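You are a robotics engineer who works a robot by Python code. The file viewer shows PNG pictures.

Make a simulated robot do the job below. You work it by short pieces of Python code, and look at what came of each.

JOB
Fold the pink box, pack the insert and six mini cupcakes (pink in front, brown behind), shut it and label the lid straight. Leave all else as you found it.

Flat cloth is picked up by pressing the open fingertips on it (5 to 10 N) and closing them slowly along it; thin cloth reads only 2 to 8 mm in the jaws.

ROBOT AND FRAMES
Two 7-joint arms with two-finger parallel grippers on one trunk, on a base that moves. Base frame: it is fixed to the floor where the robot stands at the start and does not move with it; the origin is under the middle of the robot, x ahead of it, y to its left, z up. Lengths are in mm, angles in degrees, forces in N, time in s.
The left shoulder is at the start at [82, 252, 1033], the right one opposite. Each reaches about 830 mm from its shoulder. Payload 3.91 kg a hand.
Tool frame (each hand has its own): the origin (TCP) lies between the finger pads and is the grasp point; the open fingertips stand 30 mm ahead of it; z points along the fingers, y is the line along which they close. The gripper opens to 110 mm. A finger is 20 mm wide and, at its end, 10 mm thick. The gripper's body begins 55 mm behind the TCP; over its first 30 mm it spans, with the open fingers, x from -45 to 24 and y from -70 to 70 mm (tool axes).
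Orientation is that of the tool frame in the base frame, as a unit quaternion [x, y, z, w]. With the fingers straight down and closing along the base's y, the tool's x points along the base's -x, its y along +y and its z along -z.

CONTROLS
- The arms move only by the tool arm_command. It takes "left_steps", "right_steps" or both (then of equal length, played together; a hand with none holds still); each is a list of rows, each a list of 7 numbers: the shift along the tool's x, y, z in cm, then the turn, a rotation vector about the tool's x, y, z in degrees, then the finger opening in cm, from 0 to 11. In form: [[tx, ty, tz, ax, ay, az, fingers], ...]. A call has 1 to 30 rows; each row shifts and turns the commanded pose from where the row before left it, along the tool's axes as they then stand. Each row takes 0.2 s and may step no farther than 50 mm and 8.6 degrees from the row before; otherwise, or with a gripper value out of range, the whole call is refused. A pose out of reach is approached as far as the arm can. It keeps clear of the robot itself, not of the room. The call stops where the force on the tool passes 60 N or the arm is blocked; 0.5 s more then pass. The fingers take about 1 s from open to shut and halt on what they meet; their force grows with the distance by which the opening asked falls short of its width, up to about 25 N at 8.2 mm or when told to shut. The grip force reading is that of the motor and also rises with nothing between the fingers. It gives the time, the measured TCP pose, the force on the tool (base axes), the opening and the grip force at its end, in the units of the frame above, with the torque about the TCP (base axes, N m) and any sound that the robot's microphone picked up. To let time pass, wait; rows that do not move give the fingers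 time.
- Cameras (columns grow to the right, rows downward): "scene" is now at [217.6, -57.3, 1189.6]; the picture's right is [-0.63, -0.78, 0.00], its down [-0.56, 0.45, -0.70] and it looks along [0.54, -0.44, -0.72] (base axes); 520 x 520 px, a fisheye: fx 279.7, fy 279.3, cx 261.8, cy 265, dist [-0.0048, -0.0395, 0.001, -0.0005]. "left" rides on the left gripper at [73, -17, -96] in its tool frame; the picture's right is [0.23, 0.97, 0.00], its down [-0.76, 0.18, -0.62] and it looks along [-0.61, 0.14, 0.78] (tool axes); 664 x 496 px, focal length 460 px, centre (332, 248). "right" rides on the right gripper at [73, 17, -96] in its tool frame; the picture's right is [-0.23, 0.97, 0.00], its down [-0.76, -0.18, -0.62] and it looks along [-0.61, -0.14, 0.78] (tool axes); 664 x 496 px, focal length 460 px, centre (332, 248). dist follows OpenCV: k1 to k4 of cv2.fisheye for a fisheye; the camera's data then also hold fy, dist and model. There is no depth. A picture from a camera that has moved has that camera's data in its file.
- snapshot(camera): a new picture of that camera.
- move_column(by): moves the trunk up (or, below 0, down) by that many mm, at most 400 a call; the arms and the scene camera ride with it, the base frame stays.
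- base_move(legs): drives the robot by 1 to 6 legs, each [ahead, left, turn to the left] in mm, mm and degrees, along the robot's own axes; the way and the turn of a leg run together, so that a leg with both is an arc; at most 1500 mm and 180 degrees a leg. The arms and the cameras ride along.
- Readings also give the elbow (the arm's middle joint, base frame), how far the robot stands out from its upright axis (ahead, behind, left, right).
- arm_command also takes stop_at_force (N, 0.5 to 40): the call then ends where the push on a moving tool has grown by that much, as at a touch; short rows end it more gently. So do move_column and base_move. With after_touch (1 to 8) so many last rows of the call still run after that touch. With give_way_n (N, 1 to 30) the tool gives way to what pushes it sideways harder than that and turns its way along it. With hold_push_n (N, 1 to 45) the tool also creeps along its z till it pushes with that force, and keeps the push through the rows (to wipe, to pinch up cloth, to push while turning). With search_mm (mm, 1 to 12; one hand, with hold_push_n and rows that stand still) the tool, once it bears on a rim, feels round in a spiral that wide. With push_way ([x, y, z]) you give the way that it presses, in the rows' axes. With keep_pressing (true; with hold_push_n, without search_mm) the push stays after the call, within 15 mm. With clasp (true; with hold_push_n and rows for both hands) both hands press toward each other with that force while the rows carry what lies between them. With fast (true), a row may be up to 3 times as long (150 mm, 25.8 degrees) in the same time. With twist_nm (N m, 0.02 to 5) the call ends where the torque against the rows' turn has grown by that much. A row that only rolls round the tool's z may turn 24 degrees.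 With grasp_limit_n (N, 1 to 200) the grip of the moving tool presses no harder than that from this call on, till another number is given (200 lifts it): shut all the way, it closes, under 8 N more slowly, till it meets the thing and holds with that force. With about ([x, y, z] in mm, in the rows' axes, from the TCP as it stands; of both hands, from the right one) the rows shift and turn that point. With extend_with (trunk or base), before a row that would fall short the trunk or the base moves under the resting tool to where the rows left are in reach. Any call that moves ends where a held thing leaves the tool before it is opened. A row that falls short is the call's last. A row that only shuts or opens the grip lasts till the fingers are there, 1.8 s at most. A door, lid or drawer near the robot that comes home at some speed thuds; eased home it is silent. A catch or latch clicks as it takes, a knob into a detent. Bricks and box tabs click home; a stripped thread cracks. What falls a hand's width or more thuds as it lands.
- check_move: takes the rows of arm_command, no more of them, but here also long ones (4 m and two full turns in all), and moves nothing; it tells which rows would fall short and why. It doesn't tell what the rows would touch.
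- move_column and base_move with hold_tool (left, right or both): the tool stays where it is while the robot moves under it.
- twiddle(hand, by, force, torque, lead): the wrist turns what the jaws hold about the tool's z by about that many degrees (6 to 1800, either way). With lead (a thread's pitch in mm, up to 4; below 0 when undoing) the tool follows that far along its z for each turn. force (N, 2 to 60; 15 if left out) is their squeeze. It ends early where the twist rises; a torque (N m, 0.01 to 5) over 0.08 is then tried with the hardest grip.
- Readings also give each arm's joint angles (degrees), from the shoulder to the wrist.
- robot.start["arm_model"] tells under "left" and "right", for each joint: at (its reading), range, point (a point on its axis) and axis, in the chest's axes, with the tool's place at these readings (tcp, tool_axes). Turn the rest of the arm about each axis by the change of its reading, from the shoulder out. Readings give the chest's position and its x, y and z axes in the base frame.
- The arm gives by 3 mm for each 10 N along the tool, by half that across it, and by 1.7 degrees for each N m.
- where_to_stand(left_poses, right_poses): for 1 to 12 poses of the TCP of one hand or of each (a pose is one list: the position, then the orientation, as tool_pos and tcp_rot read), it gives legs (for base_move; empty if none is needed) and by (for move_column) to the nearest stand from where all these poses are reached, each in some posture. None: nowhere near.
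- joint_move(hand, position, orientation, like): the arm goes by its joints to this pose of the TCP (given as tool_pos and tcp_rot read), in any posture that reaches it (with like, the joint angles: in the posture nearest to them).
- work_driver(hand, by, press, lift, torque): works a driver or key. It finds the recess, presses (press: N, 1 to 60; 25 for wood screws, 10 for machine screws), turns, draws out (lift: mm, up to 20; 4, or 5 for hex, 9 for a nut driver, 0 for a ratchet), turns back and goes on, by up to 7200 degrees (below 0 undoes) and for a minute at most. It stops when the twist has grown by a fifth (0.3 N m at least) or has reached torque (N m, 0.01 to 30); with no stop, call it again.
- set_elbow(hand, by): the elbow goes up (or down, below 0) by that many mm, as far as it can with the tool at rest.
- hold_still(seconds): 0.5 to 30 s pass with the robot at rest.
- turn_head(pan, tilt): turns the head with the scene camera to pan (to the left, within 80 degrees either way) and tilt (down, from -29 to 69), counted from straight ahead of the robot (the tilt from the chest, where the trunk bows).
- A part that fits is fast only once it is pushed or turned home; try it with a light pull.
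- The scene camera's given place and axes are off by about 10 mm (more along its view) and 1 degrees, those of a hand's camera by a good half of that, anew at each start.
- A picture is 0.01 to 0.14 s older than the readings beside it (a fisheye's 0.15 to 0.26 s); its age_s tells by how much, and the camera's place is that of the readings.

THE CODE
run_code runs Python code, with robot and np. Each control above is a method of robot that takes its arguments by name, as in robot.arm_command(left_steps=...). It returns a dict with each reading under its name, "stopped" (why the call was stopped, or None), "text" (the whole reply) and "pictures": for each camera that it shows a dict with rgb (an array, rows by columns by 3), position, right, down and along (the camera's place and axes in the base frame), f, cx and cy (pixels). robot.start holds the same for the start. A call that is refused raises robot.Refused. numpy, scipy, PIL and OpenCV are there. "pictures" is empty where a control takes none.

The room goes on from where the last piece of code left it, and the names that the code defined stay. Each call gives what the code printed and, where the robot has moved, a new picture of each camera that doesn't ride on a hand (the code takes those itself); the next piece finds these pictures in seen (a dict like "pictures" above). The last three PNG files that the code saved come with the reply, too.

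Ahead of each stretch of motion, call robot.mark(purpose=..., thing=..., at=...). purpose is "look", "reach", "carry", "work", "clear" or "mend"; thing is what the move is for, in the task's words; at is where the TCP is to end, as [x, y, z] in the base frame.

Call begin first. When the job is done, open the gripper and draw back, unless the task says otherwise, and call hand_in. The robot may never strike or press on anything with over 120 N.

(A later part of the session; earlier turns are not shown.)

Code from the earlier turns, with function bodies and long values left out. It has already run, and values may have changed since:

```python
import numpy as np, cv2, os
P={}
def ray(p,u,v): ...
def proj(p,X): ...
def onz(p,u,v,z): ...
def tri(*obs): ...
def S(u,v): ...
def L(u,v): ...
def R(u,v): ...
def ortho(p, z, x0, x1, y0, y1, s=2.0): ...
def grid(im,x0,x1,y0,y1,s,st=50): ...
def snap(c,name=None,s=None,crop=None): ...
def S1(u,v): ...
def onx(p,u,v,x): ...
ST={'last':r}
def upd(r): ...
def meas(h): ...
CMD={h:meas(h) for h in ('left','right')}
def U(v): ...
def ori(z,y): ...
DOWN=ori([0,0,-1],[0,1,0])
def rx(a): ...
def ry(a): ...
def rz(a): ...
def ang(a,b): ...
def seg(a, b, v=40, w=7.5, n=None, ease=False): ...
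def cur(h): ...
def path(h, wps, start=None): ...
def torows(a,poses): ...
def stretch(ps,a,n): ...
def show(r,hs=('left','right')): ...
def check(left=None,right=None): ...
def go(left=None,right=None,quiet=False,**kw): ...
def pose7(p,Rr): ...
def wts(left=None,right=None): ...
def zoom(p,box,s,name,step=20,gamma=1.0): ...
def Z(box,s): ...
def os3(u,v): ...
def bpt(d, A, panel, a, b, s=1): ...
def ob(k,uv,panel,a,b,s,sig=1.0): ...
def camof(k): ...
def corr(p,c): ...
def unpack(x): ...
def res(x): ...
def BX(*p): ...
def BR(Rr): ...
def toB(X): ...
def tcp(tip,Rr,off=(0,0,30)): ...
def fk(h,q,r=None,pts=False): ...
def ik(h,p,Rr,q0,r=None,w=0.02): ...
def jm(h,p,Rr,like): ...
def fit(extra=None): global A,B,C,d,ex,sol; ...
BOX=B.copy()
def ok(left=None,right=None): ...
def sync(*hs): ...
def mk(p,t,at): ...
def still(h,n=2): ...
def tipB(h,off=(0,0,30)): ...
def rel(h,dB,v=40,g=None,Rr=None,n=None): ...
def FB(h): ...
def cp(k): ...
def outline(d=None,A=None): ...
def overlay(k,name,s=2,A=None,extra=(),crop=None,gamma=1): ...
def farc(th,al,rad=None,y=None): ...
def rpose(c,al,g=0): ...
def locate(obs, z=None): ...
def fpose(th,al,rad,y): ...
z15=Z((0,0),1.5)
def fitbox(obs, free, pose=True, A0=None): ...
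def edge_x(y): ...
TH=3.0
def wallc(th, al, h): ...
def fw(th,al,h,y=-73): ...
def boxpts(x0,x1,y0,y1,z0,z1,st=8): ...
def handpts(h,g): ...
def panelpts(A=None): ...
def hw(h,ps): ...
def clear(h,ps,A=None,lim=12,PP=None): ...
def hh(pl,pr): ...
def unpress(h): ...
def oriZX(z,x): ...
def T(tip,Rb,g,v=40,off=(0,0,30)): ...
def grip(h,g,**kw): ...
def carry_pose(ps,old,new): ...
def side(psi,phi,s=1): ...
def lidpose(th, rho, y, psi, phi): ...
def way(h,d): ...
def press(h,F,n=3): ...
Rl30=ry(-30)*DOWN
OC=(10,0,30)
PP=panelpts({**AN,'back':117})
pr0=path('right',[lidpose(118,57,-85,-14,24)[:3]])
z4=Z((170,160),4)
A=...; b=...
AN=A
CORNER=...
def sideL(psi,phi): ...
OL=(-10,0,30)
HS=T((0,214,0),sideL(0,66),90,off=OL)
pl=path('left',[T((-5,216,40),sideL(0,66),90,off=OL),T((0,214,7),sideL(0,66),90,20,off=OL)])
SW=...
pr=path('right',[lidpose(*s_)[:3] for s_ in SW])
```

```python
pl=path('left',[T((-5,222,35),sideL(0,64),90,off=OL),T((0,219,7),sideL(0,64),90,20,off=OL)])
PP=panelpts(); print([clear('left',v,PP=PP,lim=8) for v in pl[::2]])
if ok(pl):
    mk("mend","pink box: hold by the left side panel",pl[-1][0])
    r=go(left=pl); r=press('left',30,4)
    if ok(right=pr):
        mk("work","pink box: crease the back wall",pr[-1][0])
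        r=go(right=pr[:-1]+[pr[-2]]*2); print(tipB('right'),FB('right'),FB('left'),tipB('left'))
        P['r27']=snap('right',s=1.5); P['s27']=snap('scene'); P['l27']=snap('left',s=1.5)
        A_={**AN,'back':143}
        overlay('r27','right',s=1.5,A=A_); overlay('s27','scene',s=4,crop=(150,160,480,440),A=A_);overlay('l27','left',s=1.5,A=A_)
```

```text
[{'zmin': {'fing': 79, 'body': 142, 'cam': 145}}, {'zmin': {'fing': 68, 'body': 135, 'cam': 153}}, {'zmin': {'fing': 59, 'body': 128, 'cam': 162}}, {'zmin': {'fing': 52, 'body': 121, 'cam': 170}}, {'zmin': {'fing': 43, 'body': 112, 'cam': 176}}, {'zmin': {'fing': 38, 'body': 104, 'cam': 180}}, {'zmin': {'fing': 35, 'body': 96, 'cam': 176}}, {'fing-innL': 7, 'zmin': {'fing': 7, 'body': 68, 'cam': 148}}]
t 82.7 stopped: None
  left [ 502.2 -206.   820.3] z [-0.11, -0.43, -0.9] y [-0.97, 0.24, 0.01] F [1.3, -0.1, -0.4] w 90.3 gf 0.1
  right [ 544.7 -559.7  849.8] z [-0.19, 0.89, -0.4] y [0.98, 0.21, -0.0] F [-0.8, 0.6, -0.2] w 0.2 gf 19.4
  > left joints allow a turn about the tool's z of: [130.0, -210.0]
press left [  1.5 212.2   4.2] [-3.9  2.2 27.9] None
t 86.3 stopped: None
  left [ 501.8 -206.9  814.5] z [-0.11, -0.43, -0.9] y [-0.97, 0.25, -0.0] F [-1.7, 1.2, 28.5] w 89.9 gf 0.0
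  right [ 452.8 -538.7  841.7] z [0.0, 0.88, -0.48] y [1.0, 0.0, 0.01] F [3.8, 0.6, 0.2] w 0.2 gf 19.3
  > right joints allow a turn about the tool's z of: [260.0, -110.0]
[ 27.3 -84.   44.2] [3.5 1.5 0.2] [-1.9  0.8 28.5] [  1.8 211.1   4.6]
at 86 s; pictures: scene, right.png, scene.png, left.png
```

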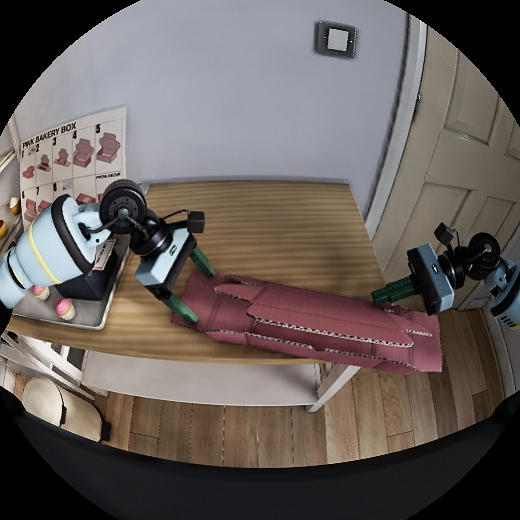

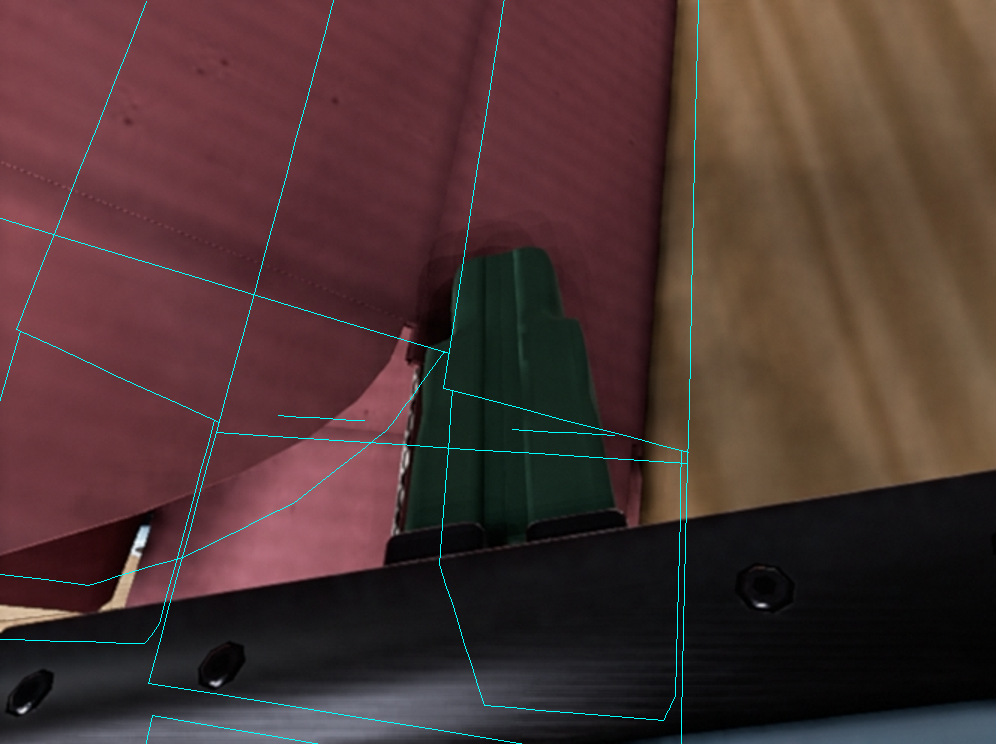

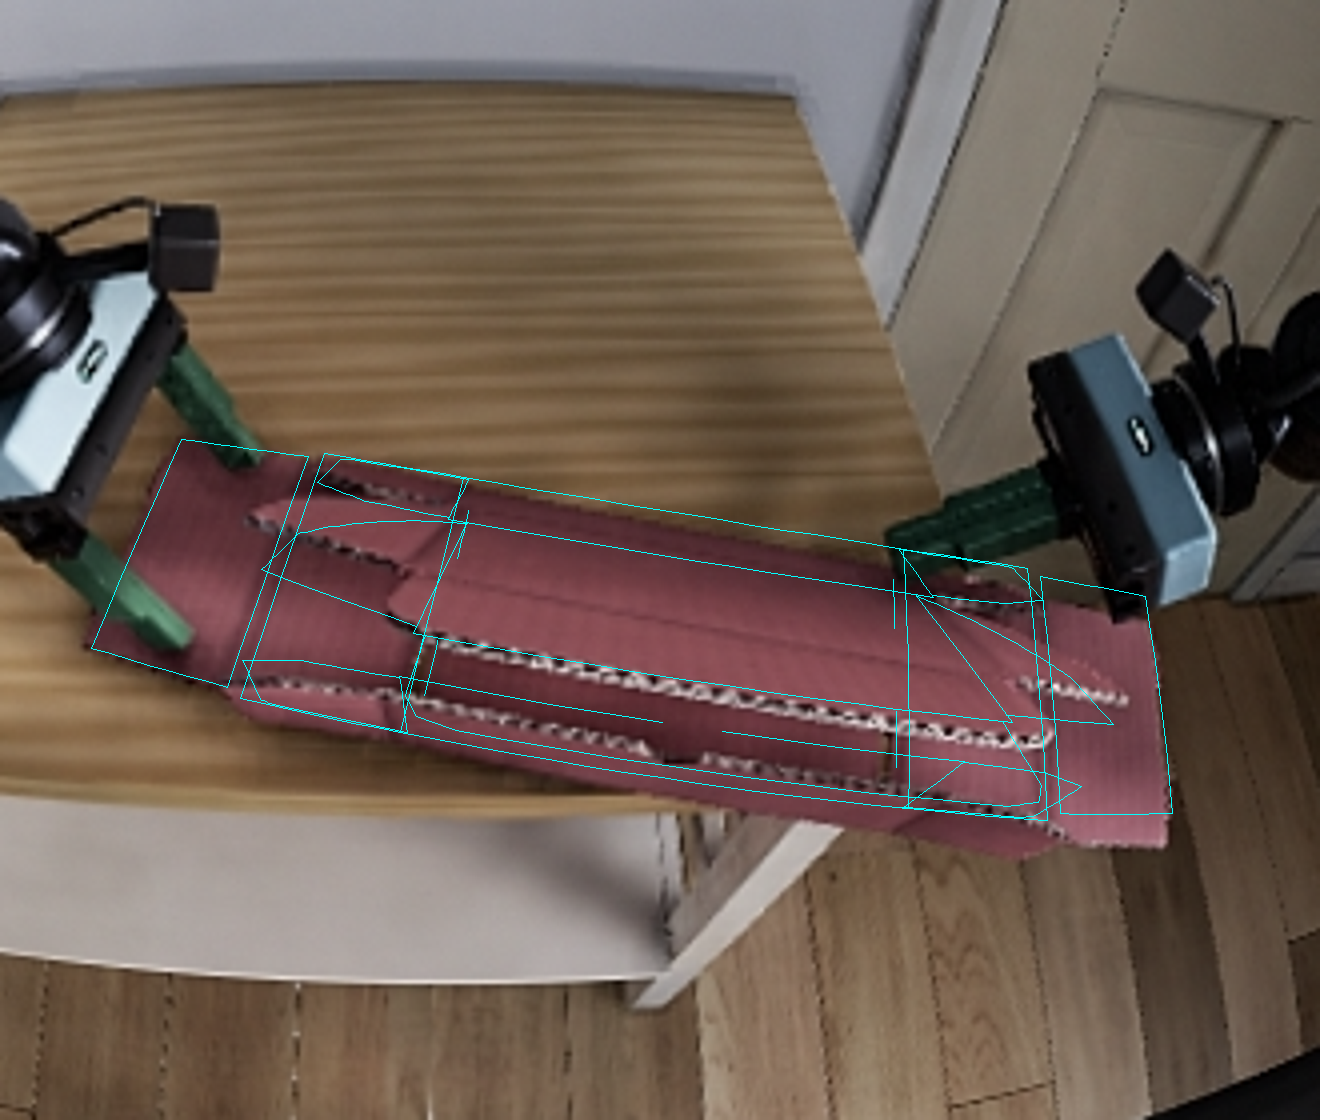

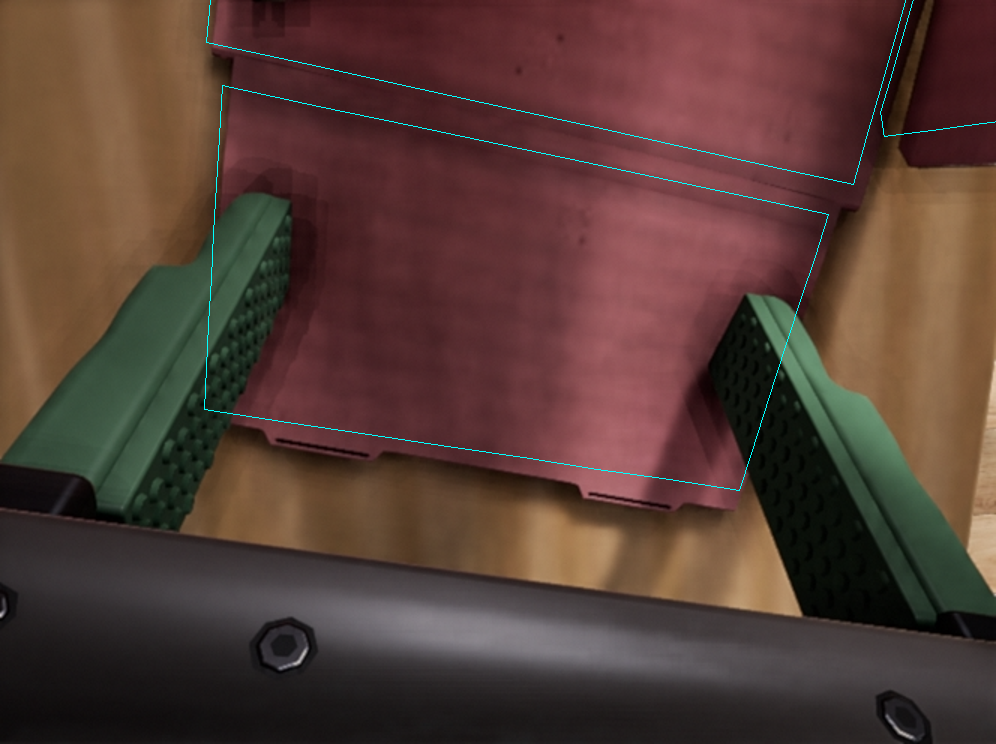

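```python
z4=Z((150,160),4)
b,A=fitbox([('l27',z15(737,509),'inn','-Di1','Hi',1),('l27',z15(858,209),'out','-Do','Ho',1),('l27',z15(211,50),'out','Do','Ho',1),('s27',z4(1166,847),'inn','-Di1','Hi',-1),('s27',z4(85,645),'inn','-Di1','Hi',1),('r27',z15(140,530),'base','-D','We',-1),
 ('r27',z15(405,324),'lid','0','Lw',-1),('s27',z4(1128,701),'fl','Fa','Fl',-1),('s27',z4(248,520),'fl','Fa','Fl',1),('s27',z4(1035,746),'tuck',60,80,-1),('s27',z4(418,634),'tuck',60,80,1)],['back','lid'],A0={**AN,'back':130})
BOX[[0,1,3]]=b; AN=A
A_=dict(AN); overlay('r27','right',s=1.5); overlay('s27','scene',s=4,crop=(150,160,480,440))
print(tipB('right'),toB(CMD['right'][0]+CMD['right'][1].apply([0,0,30])),toB(lidpose(AN['back'],56,-84,-14,28)[0]+lidpose(135,56,-84,-14,28)[1].apply([0,0,30])))
```

```text
pose [ 437.1 -419.2  -16.1] {'back': 134.5, 'lid': 0.0} res [ -1.7   0.8   1.1   2.    8.5  -2.8   0.    1.6  -0.9   0.3  28.1 -84.9
   1.6   3.9  -0.8   2.4   0.8  -0.7   0.6   0.1   0.4  -0.2]
[ 41.  -85.2  44.2] [ 41.7 -85.2  42.2] [ 38.  -84.   49.7]
at 86 s; pictures: right.png, scene.png
```

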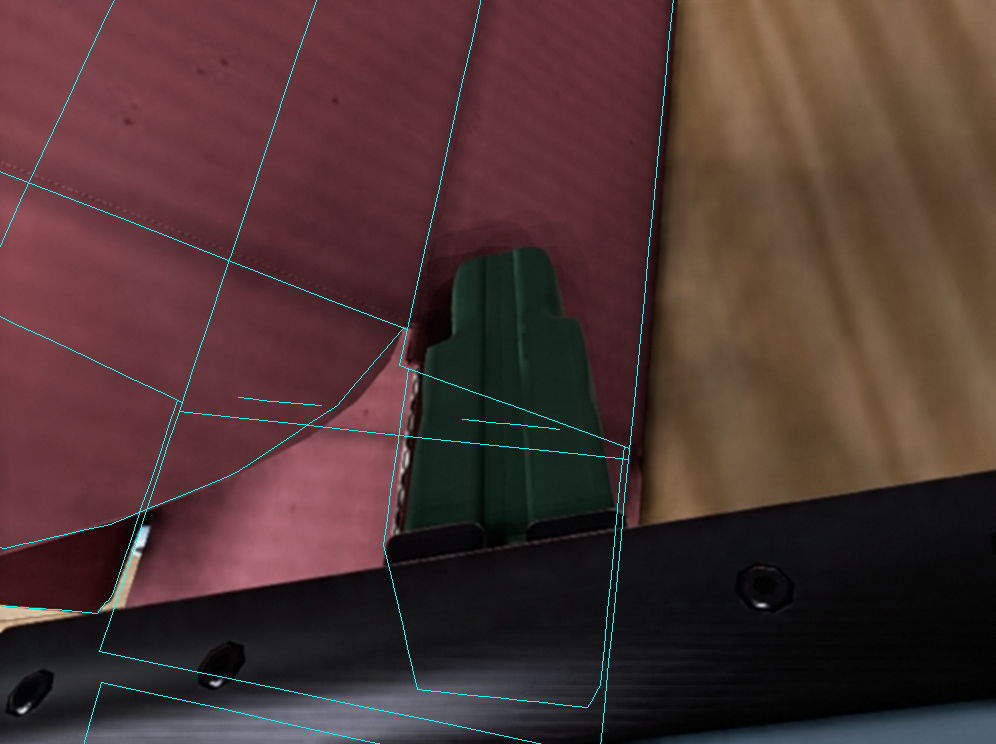

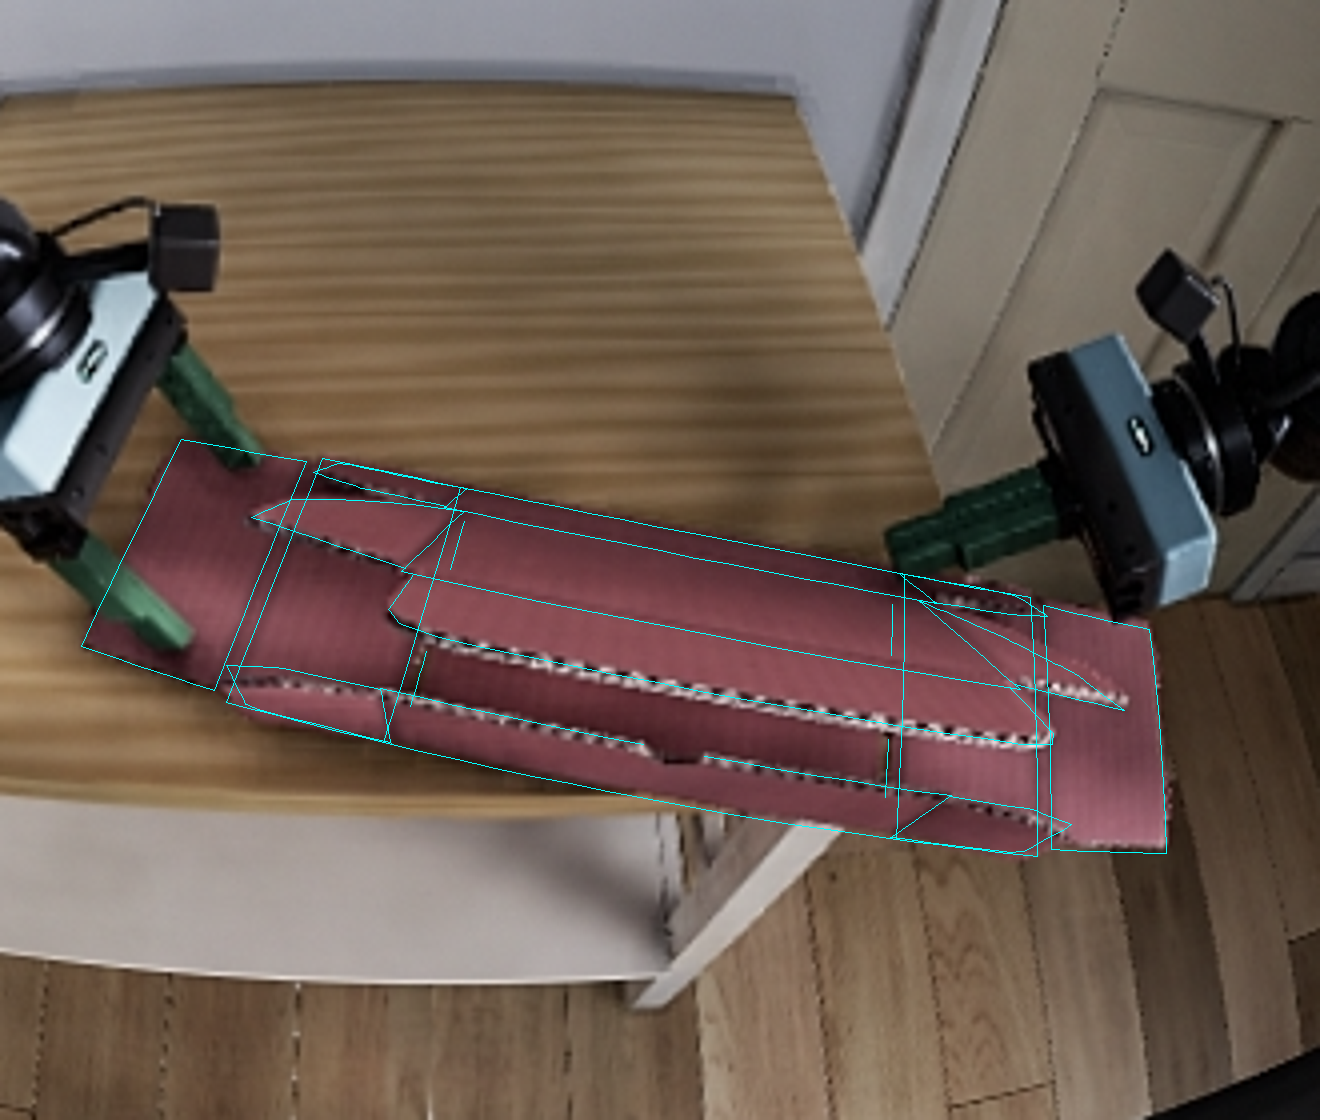

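```python
pr=rel('right',[-5,0,-14],v=5)
mk("work","pink box: crease the back wall",pr[-1][0])
r=go(right=pr+[pr[-1]]*2); print(tipB('right'),FB('right'),FB('left'))
P['r28']=snap('right',s=1.5); P['s28']=snap('scene')
A_={**AN,'back':145}
overlay('r28','right',s=1.5,A=A_); overlay('s28','scene',s=4,crop=(150,160,480,440),A=A_)
```

```text
t 87.4 stopped: None
  left [ 501.8 -206.8  814.5] z [-0.11, -0.43, -0.9] y [-0.97, 0.25, -0.0] F [-0.2, 1.2, 31.3] w 89.9 gf 0.0
  right [ 447.6 -537.3  835.6] z [0.0, 0.88, -0.47] y [1.0, 0.0, 0.01] F [1.4, -2.4, 20.6] w 0.2 gf 19.8
  > right joints allow a turn about the tool's z of: [280.0, -100.0]
[ 35.6 -85.   38.5] [ 2.  -1.9 20.6] [-0.5  1.1 31.3]
at 88 s; pictures: scene, right.png, scene.png
```

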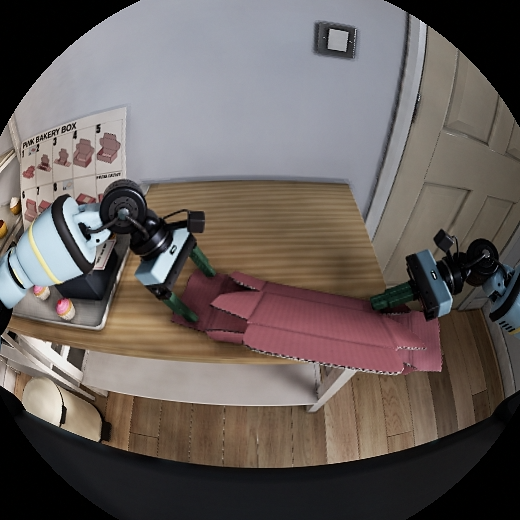

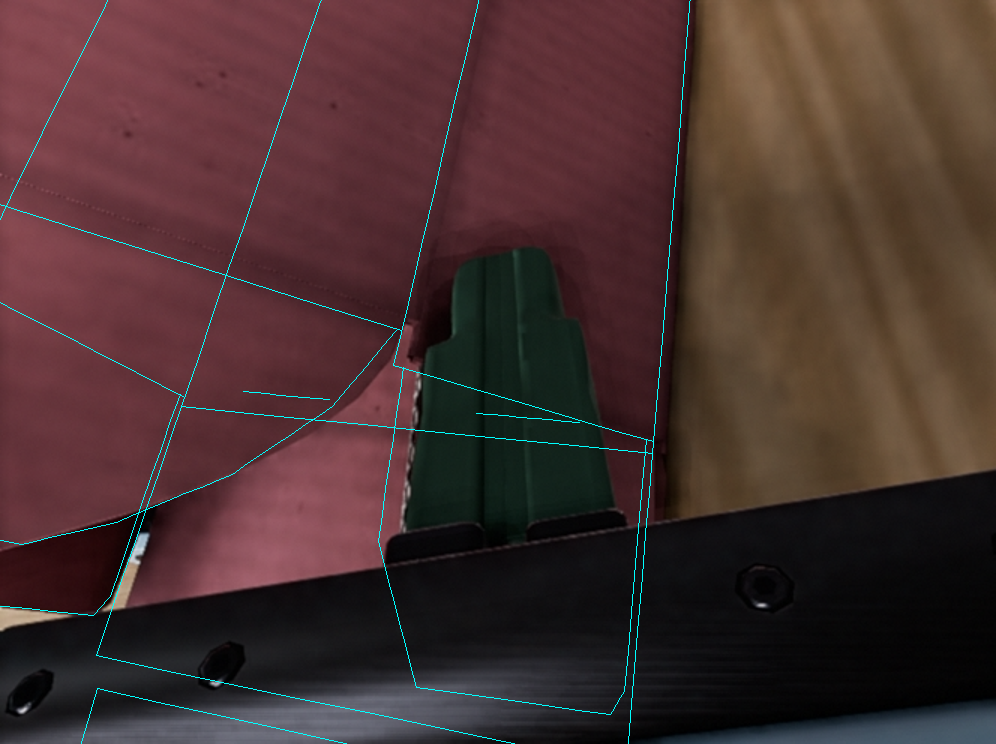

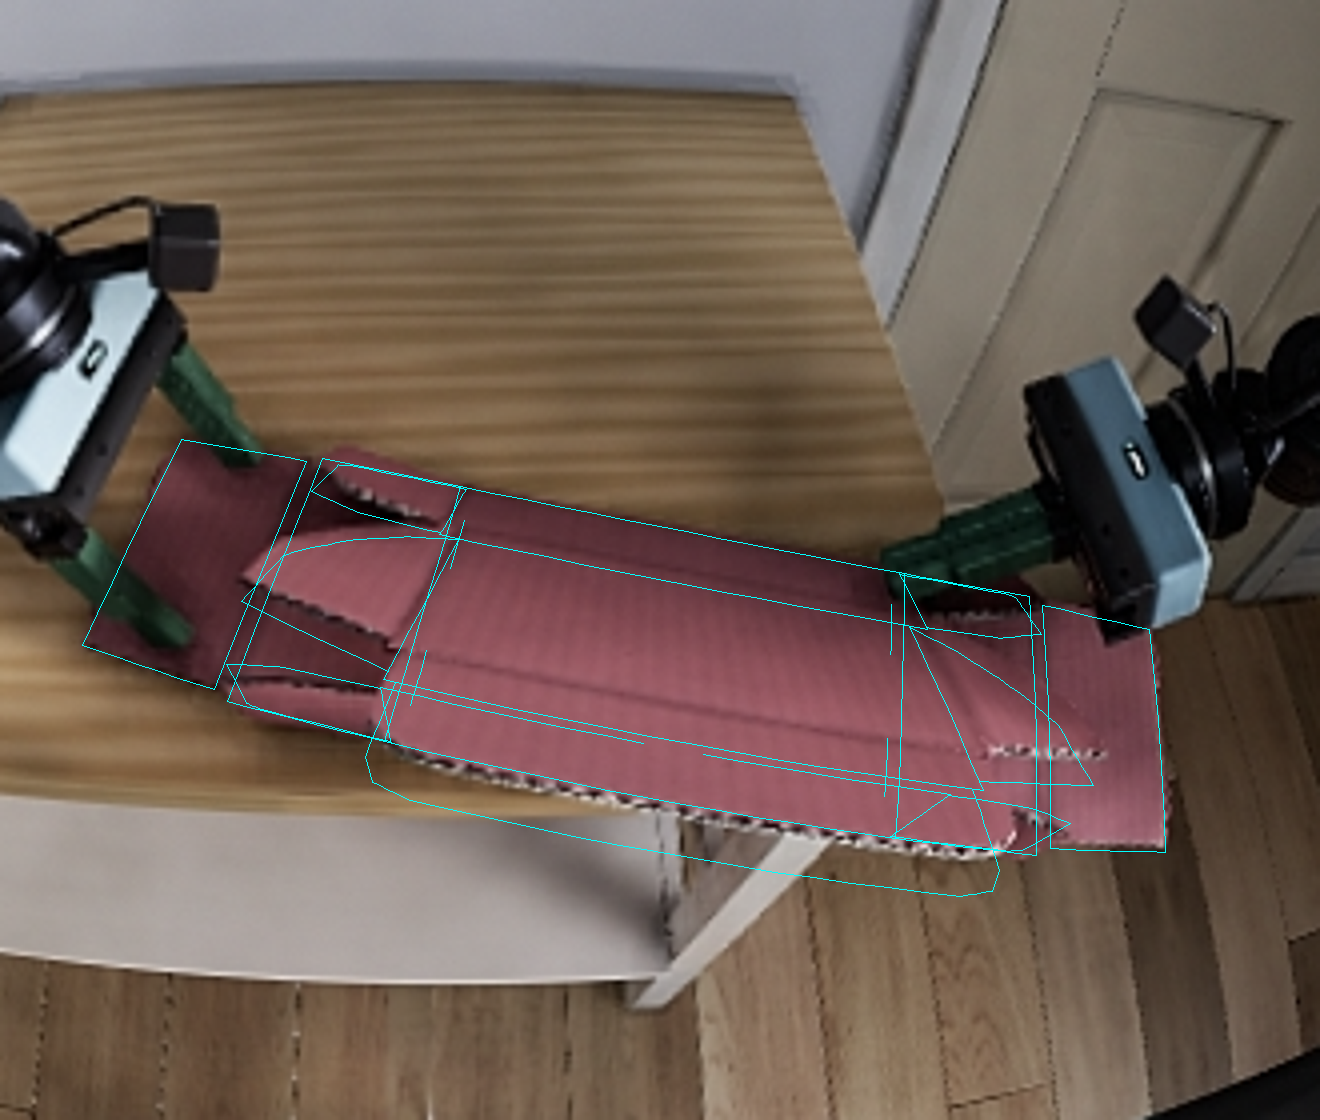

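```python
pr=[lidpose(*s_)[:3] for s_ in [(134,50,-85,-14,28),(118,50,-86,-14,27),(102,50,-88,-14,25),(86,49,-90,-14,23),(70,48,-94,-14,22)]]
if ok(right=pr):
    mk("clear","pink box: back wall",pr[-1][0])
    r=go(right=pr); print(tipB('right'),FB('right'),FB('left'))
    P['r29']=snap('right',s=1.5); P['s29']=snap('scene')
    A_={**AN,'back':80}
    overlay('r29','right',s=1.5,A=A_); overlay('s29','scene',s=4,crop=(150,120,480,400),A=A_)
```

```text
t 91.2 stopped: None
  left [ 501.8 -206.8  814.5] z [-0.11, -0.43, -0.9] y [-0.97, 0.25, -0.0] F [-0.9, 1.6, 30.4] w 89.9 gf 0.1
  right [ 502.8 -562.6  835.2] z [0.03, 0.93, -0.38] y [1.0, -0.03, 0.01] F [0.4, -0.5, 0.0] w 0.2 gf 19.4
  > right joints allow a turn about the tool's z of: [290.0, -100.0]
[ 96.  -92.6  40.9] [ 0.5 -0.4  0. ] [-1.3  1.3 30.4]
at 91 s; pictures: scene, right.png, scene.png
```

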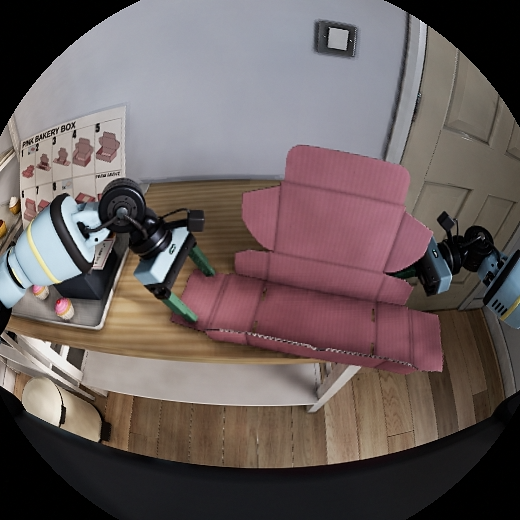

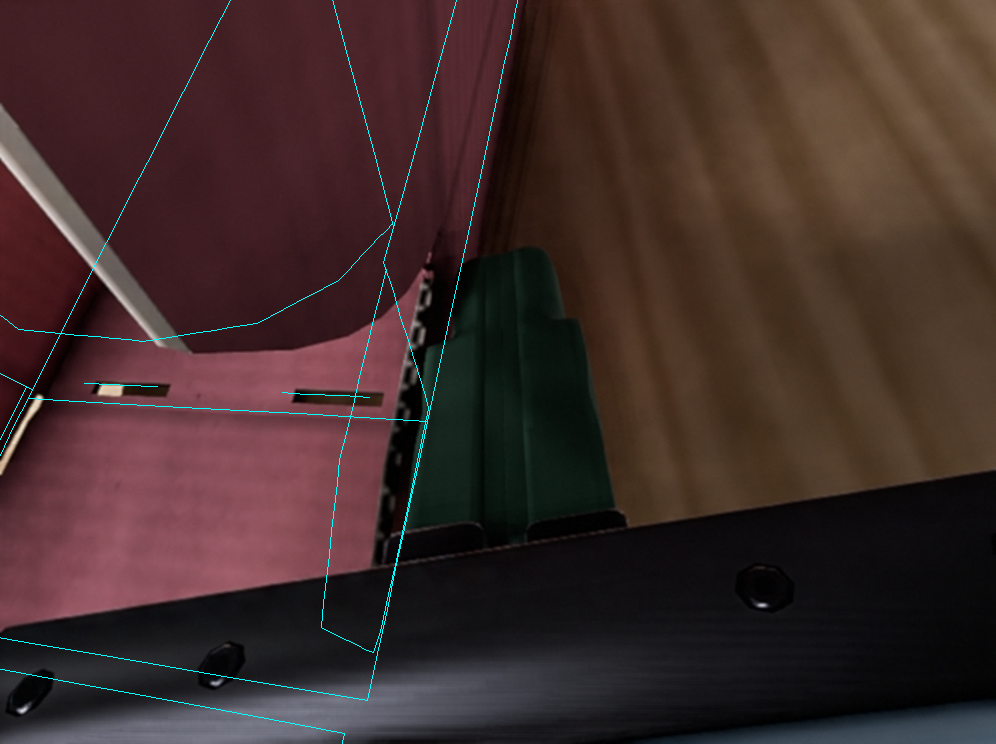

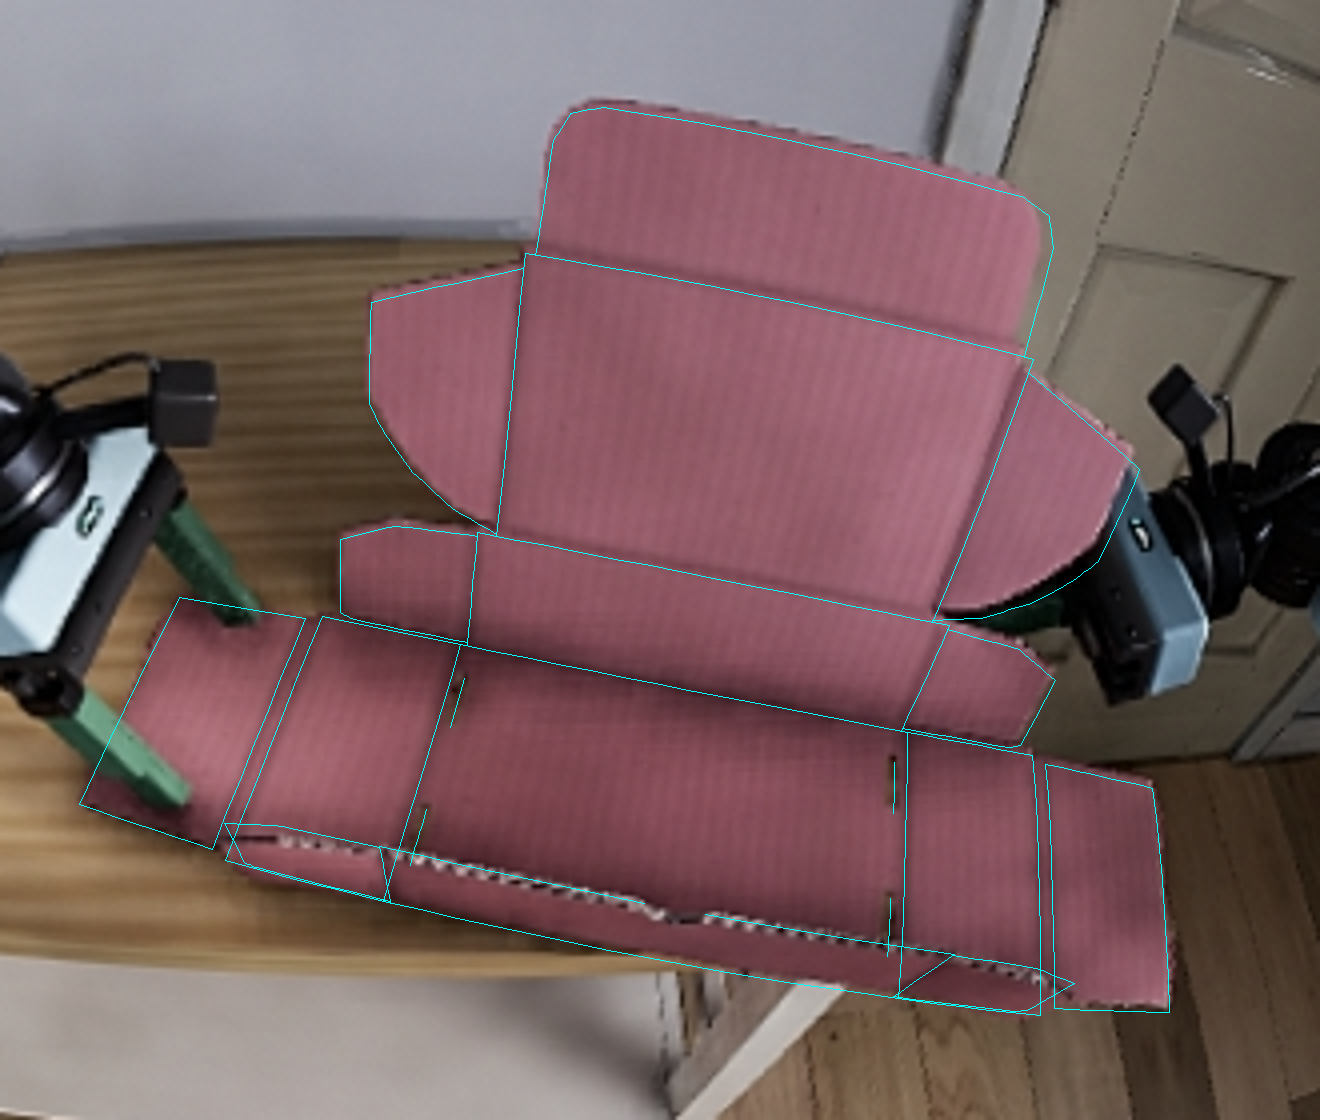

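```python
BOX[[0,1,3]]=[439.5,-419.5,-15.7]; AN['back']=78.5
lp,lR=meas('left'); ltip=lp+lR.apply(OL)
def rot_about(box,c,a):
    n=box.copy(); n[:3]=rz(a).apply(box[:3]-c)+c; n[2]=box[2]; n[3]+=a; return n
NEW=rot_about(BOX,ltip,13); print(NEW)
st=T((100,-152,30),side(-14,22),0)
e2=carry_pose(st,BOX,NEW)
pr=path('right',[e2+(30,)])
sync('left'); a=cur('left')
pl=[(rz(t).apply(a[0]-ltip)+ltip,rz(t)*a[1],a[2]) for t in np.linspace(0,13,7)[1:]]
if ok(right=pr) and ok(pl):
    mk("reach","pink box: back right ear",pr[-1][0])
    r=go(right=pr,quiet=True)
    mk("mend","pink box: turn the blank back onto the table",pl[-1][0])
    r=go(left=pl+[pl[-1]],hold_push_n=22,keep_pressing=True,push_way=way('left',[0,0,-1])); print(r['left_ft_torque'])
    P['r30']=snap('right',s=1.5); P['s30']=snap('scene',s=4,crop=(150,120,480,400)); P['l30']=snap('left',s=1.5)
```

```text
[ 488.  -428.   783.    -2.7]
t 94.1 stopped: None
  left [ 502.7 -205.8  814.1] z [-0.01, -0.44, -0.9] y [-1.0, 0.03, -0.0] F [2.2, 2.8, 22.0] w 90.2 gf 0.0
  right [ 586.7 -609.   825. ] z [-0.19, 0.91, -0.38] y [0.98, 0.2, 0.0] F [0.2, -0.5, 0.6] w 0.2 gf 19.7
  > left joints allow a turn about the tool's z of: [140.0, -200.0]
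[0.01, 0.32, -0.6]
at 94 s; pictures: scene, right.png, scene.png, left.png
```

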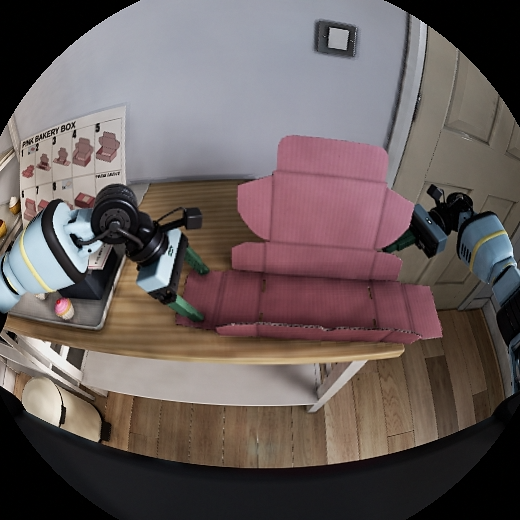

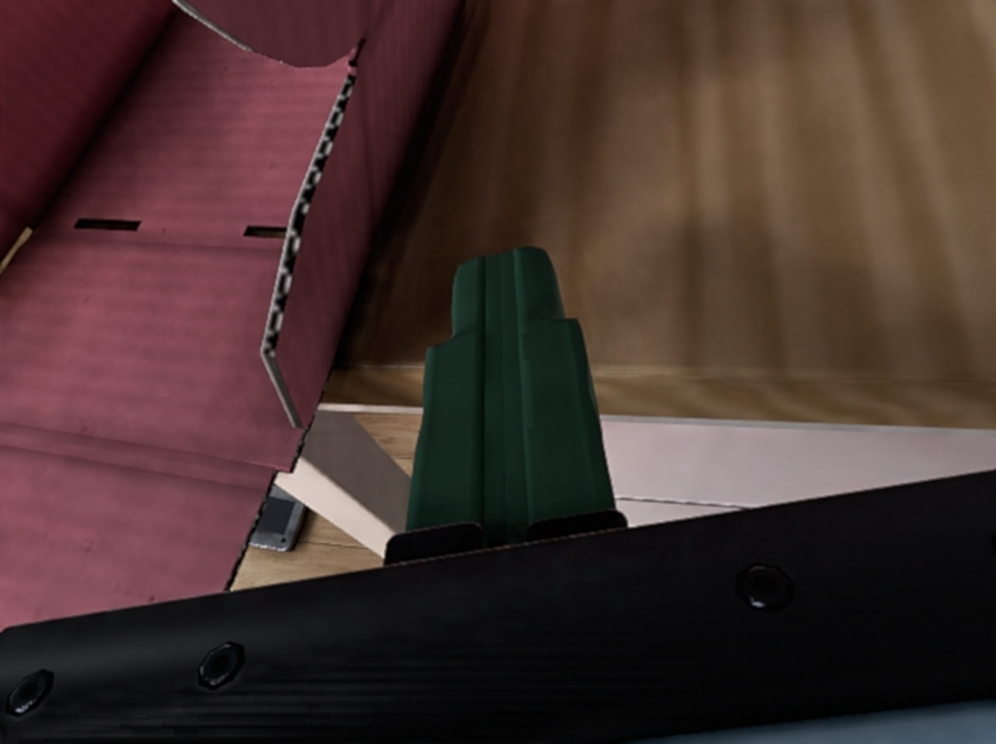

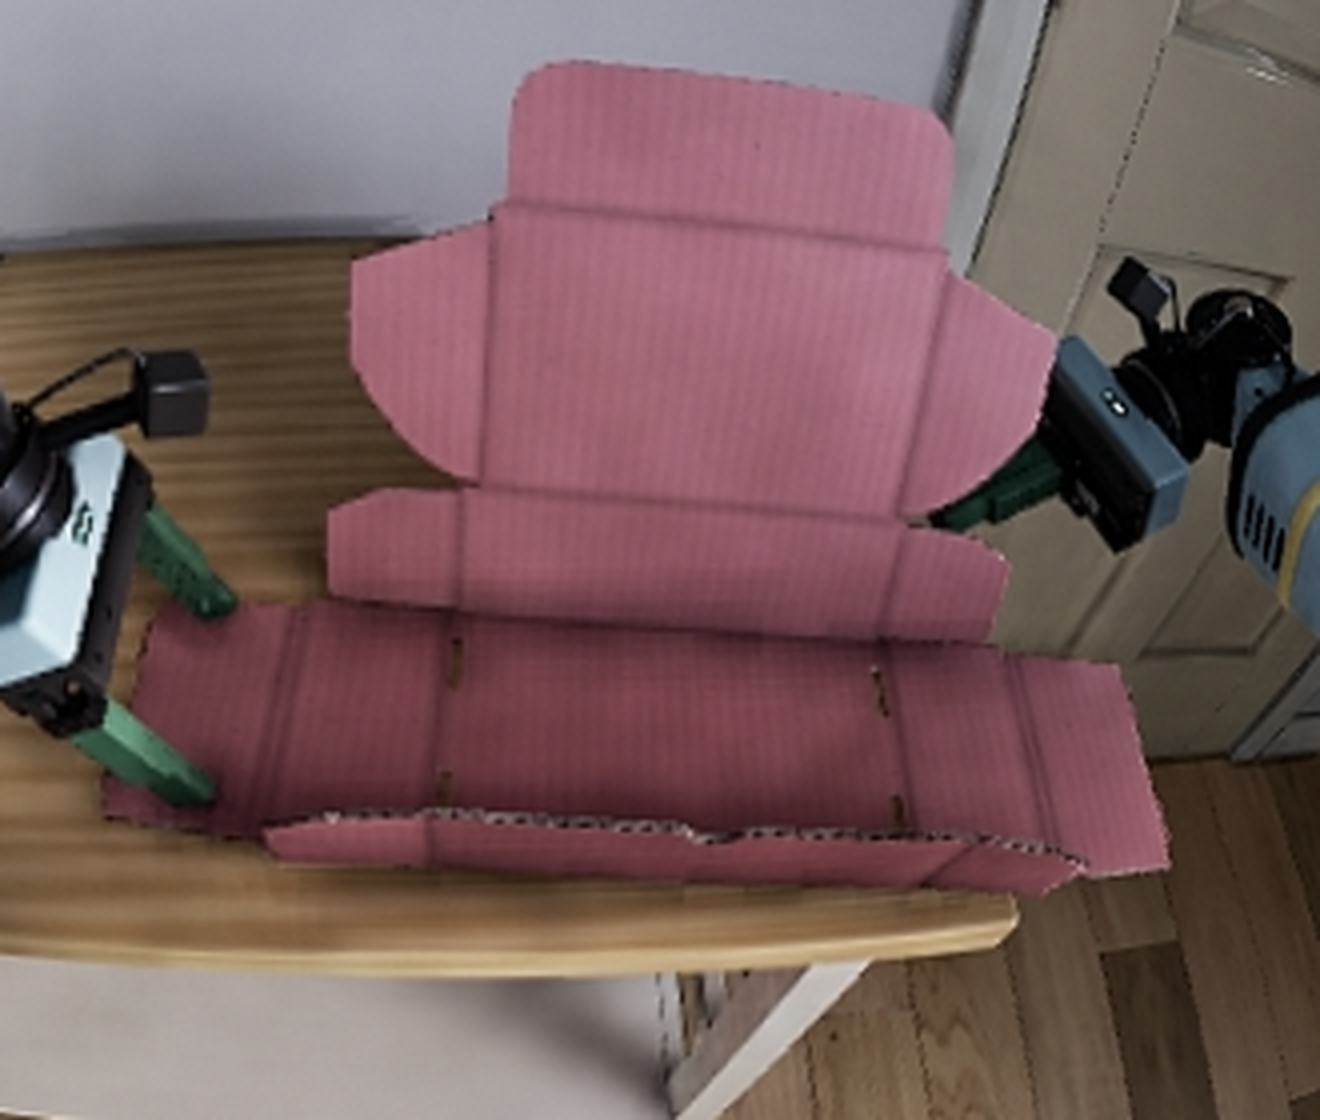

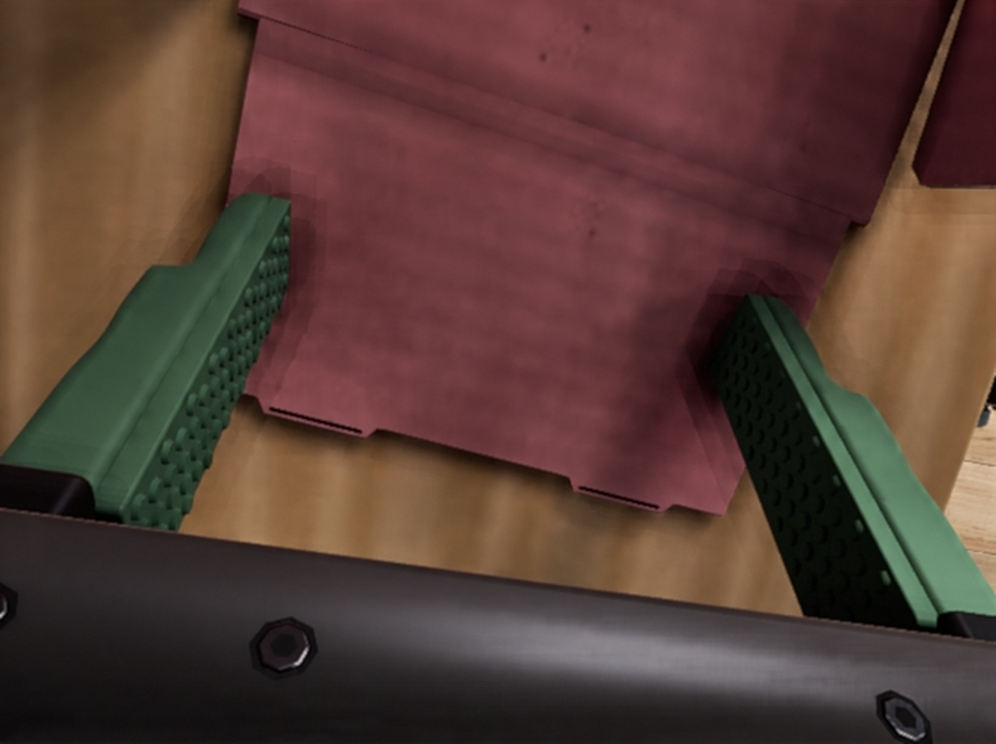

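```python
z4=Z((150,120),4)
b,A=fitbox([('l30',z15(724,516),'inn','-Di1','Hi',1),('l30',z15(867,224),'out','-Do','Ho',1),('l30',z15(239,13),'out','Do','Ho',1),('s30',z4(1169,867),'inn','-Di1','Hi',-1),('s30',z4(1118,665),'inn','Di1','Hi',-1),('s30',z4(457,663),'base','sa','sy',1),
 ('r30',z15(77,223),'base','-sa-sl','sy',-1),('r30',z15(139,226),'base','-sa+sl','sy',-1),('r30',z15(246,231),'base','sa-sl','sy',-1),('r30',z15(291,472),'out','Do','Ho',-1),
 ('r30',z15(261,354),'be','Ee','E',-1),('r30',z15(349,63),'back','Hb','We',-1),('r30',z15(288,230),'be','Eh','Ec',-1),('s30',z4(493,203),'lid','Ld','Lw',1),('s30',z4(947,252),'lid','Ld','Lw',-1),('s30',z4(1058,335),'fl','Fa','Fl',-1),('s30',z4(352,263),'fl','Fa','Fl',1),('s30',z4(328,511),'be','Ee','E',1),('s30',z4(689,824),'front','Hf','nw',1)],['back','lid','flR','beR','beL','front'])
BOX[[0,1,3]]=b; AN=A
def earP(which,s,psi,a=30,b=47,A=None):
    A=A or AN; t=np.radians(A['back' if which=='b' else 'front']); sg=1 if which=='b' else -1
    e=np.array([sg*np.cos(t),0,np.sin(t)]); n=np.array([-sg*np.sin(t),0,np.cos(t)]); p=np.radians(psi); Y=np.array([0,s,0.])
    u=Y*np.cos(p)+n*np.sin(p); m=-Y*np.sin(p)+n*np.cos(p)
    return np.array([sg*67.4,s*105.2,0])+a*e+b*u,m
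def earpose(which,s,psi,Rb,a=30,b=47,v=22):
    Pp,m=earP(which,s,psi,a,b); sup=max(m@Rb.apply([i,j,0]) for i in(-10,10) for j in(-8,8))
    return T(Pp-(TH+sup)*m,Rb,0,v)
HB=T((4,62,0),sideL(0,65),60,off=OL)
print(clear('left',HB))
EB=[(0,-16,22,30),(25,-12,22,28),(50,-6,22,26),(75,0,22,24),(100,4,22,24),(120,6,22,24),(138,8,22,24)]
for psi,hd,pt,a_ in EB:
    w=earpose('b',-1,psi,side(hd,pt),a_); print(psi,toB(w[0]+w[1].apply([0,0,30])),clear('right',w,{**AN,'beR':psi},lim=9),hh(HB,w))
def tilt(psi,phi,s=1):
    # fingers point inward (s=1: to +y) and down, camera toward the robot
    return rz(-psi*s)*rx(s*(90-phi))*DOWN
EF=[(0,14,38,30),(25,10,38,28),(50,5,38,27),(75,0,38,26),(100,-3,38,26),(120,-5,38,26),(138,-6,38,26)]
q=np.array(ST['last']['right_joint angles'],float)
for psi,hd,pt,a_ in EF:
    w=earpose('f',-1,psi,tilt(hd,pt),a_); q,er=ik('right',w[0],w[1],q); print(psi,toB(w[0]+w[1].apply([0,0,30])),clear('right',w,{**AN,'feR':psi,'beR':75},lim=9),hh(HB,w),q.round(),er)
```

```text
pose [ 473.5 -429.    -7.2] {'back': 72.4, 'lid': -0.6, 'flR': 2.3, 'beR': -0.3, 'beL': 0.0, 'front': 82.0} res [ -1.1  -1.4   1.4  -1.8   0.8  -8.3   0.4   0.   -0.3   0.1   0.4   0.2
  -0.7  -1.3  -0.1  -1.2   0.5  -0.9  -1.6  -1.   -0.5  -0.7  -0.2  -3.8
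   2.7 -14.    1.7  -0.9   1.7   0.   -0.4   0.4   1.1  -0.5   0.1   0.
   0.2  -0. ]
{'body-feL': 10, 'zmin': {'fing': 0, 'body': 62, 'cam': 140}}
0 [  89.9 -152.2   24.3] {'fing-beR': 2, 'zmin': {'fing': 15, 'body': 14, 'cam': 119}} 199
25 [  68.8 -153.6   28.9] {'fing-beR': 2, 'zmin': {'fing': 20, 'body': 19, 'cam': 124}} 197
50 [  48.3 -144.7   33.3] {'fing-beR': 3, 'zmin': {'fing': 24, 'body': 23, 'cam': 128}} 187
75 [  33.7 -126.4   35.9] {'fing-beR': 3, 'zmin': {'fing': 27, 'body': 26, 'cam': 131}} 170
100 [  29.4 -103.9   37.2] {'fing-beR': 4, 'zmin': {'fing': 28, 'body': 27, 'cam': 132}} 149
120 [ 32.  -88.7  36.4] {'fing-beR': 2, 'zmin': {'fing': 27, 'body': 26, 'cam': 132}} 134
138 [ 38.5 -76.1  34.3] {'fing-beR': 2, 'zmin': {'fing': 25, 'body': 24, 'cam': 129}} 120
0 [ -86.1 -152.2   27.7] {'fing-feR': 3, 'zmin': {'fing': 20, 'body': 25, 'cam': 95}} 198 [  92.   94.  -78.  133.  -58.   35. -149.] 0.0
25 [ -64.8 -154.    28.6] {'fing-feR': 3, 'zmin': {'fing': 21, 'body': 26, 'cam': 96}} 196 [  94.   90.  -77.  126.  -54.   41. -154.] 0.0
50 [ -43.9 -145.6   30.6] {'fing-feR': 3, 'zmin': {'fing': 23, 'body': 28, 'cam': 98}} 185 [  95.   84.  -76.  120.  -53.   47. -156.] 0.0
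75 [ -28.8 -127.6   31.7] {'fing-feR': 3, 'zmin': {'fing': 24, 'body': 29, 'cam': 99}} 163 [  97.   77.  -75.  116.  -53.   52. -157.] 0.0
100 [ -23.6 -105.8   32.4] {'fing-feR': 3, 'zmin': {'fing': 25, 'body': 30, 'cam': 100}} 140 [  98.   73.  -75.  114.  -55.   54. -156.] 0.0
120 [-25.2 -91.4  32.2] {'fing-feR': 3, 'zmin': {'fing': 24, 'body': 29, 'cam': 100}} 125 [  99.   71.  -76.  114.  -55.   54. -155.] 0.0
138 [-30.6 -78.7  31.4] {'fing-feR': 3, 'zmin': {'fing': 24, 'body': 29, 'cam': 99}} 112 [  99.   69.  -76.  115.  -57.   54. -153.] 0.0
at 94 s; pictures: none, as the robot has not moved
```

```python
def lifted(h,mm):
    p,Rr=meas(h); CMD[h]=(p-np.array([0,0,mm]),Rr)
lifted('left',7); sync('right')
pl=path('left',[T((5,205,16),sideL(0,64),80,20,OL),T((5,130,18),sideL(0,65),60,35,OL),T((5,66,14),sideL(0,65),60,35,OL),T((5,62,6),sideL(0,65),60,20,OL)])
PP=panelpts(); print([clear('left',v,PP=PP,lim=6) for v in pl])
w=earpose('b',-1,-4,side(-16,22),30)
pr=path('right',[w])
pe=path('right',[earpose('b',-1,psi,side(hd,pt),a_) for psi,hd,pt,a_ in EB[1:]+[(146,8,22,24)]],start=w[:3])
if ok(pl,pr) and ok(right=pr+pe):
    mk("reach","pink box: base, and back right ear",pl[-1][0])
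    r=go(pl,pr,quiet=True); print(tipB('left',OL))
    mk("work","pink box: hold the base down",HB[0]); r=press('left',28,3)
    mk("work","pink box: fold the back right ear in",pe[-1][0])
    r=go(right=pe+[pe[-1]]*2); print(tipB('right'),FB('right'),FB('left'))
    P['r31']=snap('right',s=1.5); P['s31']=snap('scene'); P['l31']=snap('left',s=1.5)
    A_={**AN,'beR':135}
    overlay('r31','right',s=1.5,A=A_); overlay('s31','scene',s=4,crop=(150,120,480,400),A=A_); overlay('l31','left',s=1.5,A=A_)
```

```text
[{'fing-innL': 4, 'zmin': {'fing': 4, 'body': 65, 'cam': 145}}, {'zmin': {'fing': 16, 'body': 77, 'cam': 157}}, {'zmin': {'fing': 17, 'body': 78, 'cam': 157}}, {'zmin': {'fing': 17, 'body': 79, 'cam': 157}}, {'zmin': {'fing': 18, 'body': 80, 'cam': 158}}, {'zmin': {'fing': 16, 'body': 78, 'cam': 156}}, {'zmin': {'fing': 14, 'body': 76, 'cam': 154}}, {'zmin': {'fing': 6, 'body': 68, 'cam': 146}}]
[ 7.3 61.3  1.3]
press left [ 7.6 52.3  5.1] [-2.1  3.2 26.9] None
t 101.0 stopped: None
  left [ 488.9 -365.3  815.2] z [-0.04, -0.42, -0.9] y [-0.99, 0.11, -0.0] F [-2.0, 1.8, 27.7] w 60.2 gf 0.1
  right [ 500.2 -532.2  826.2] z [0.25, 0.89, -0.38] y [0.96, -0.26, 0.0] F [-0.9, -0.8, 0.7] w 0.2 gf 20.2
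  > right joints allow a turn about the tool's z of: [300.0, -110.0]
[ 43.3 -71.5  31.9] [-0.8 -0.9  0.7] [-2.2  1.5 27.7]
at 101 s; pictures: scene, right.png, scene.png, left.png
```

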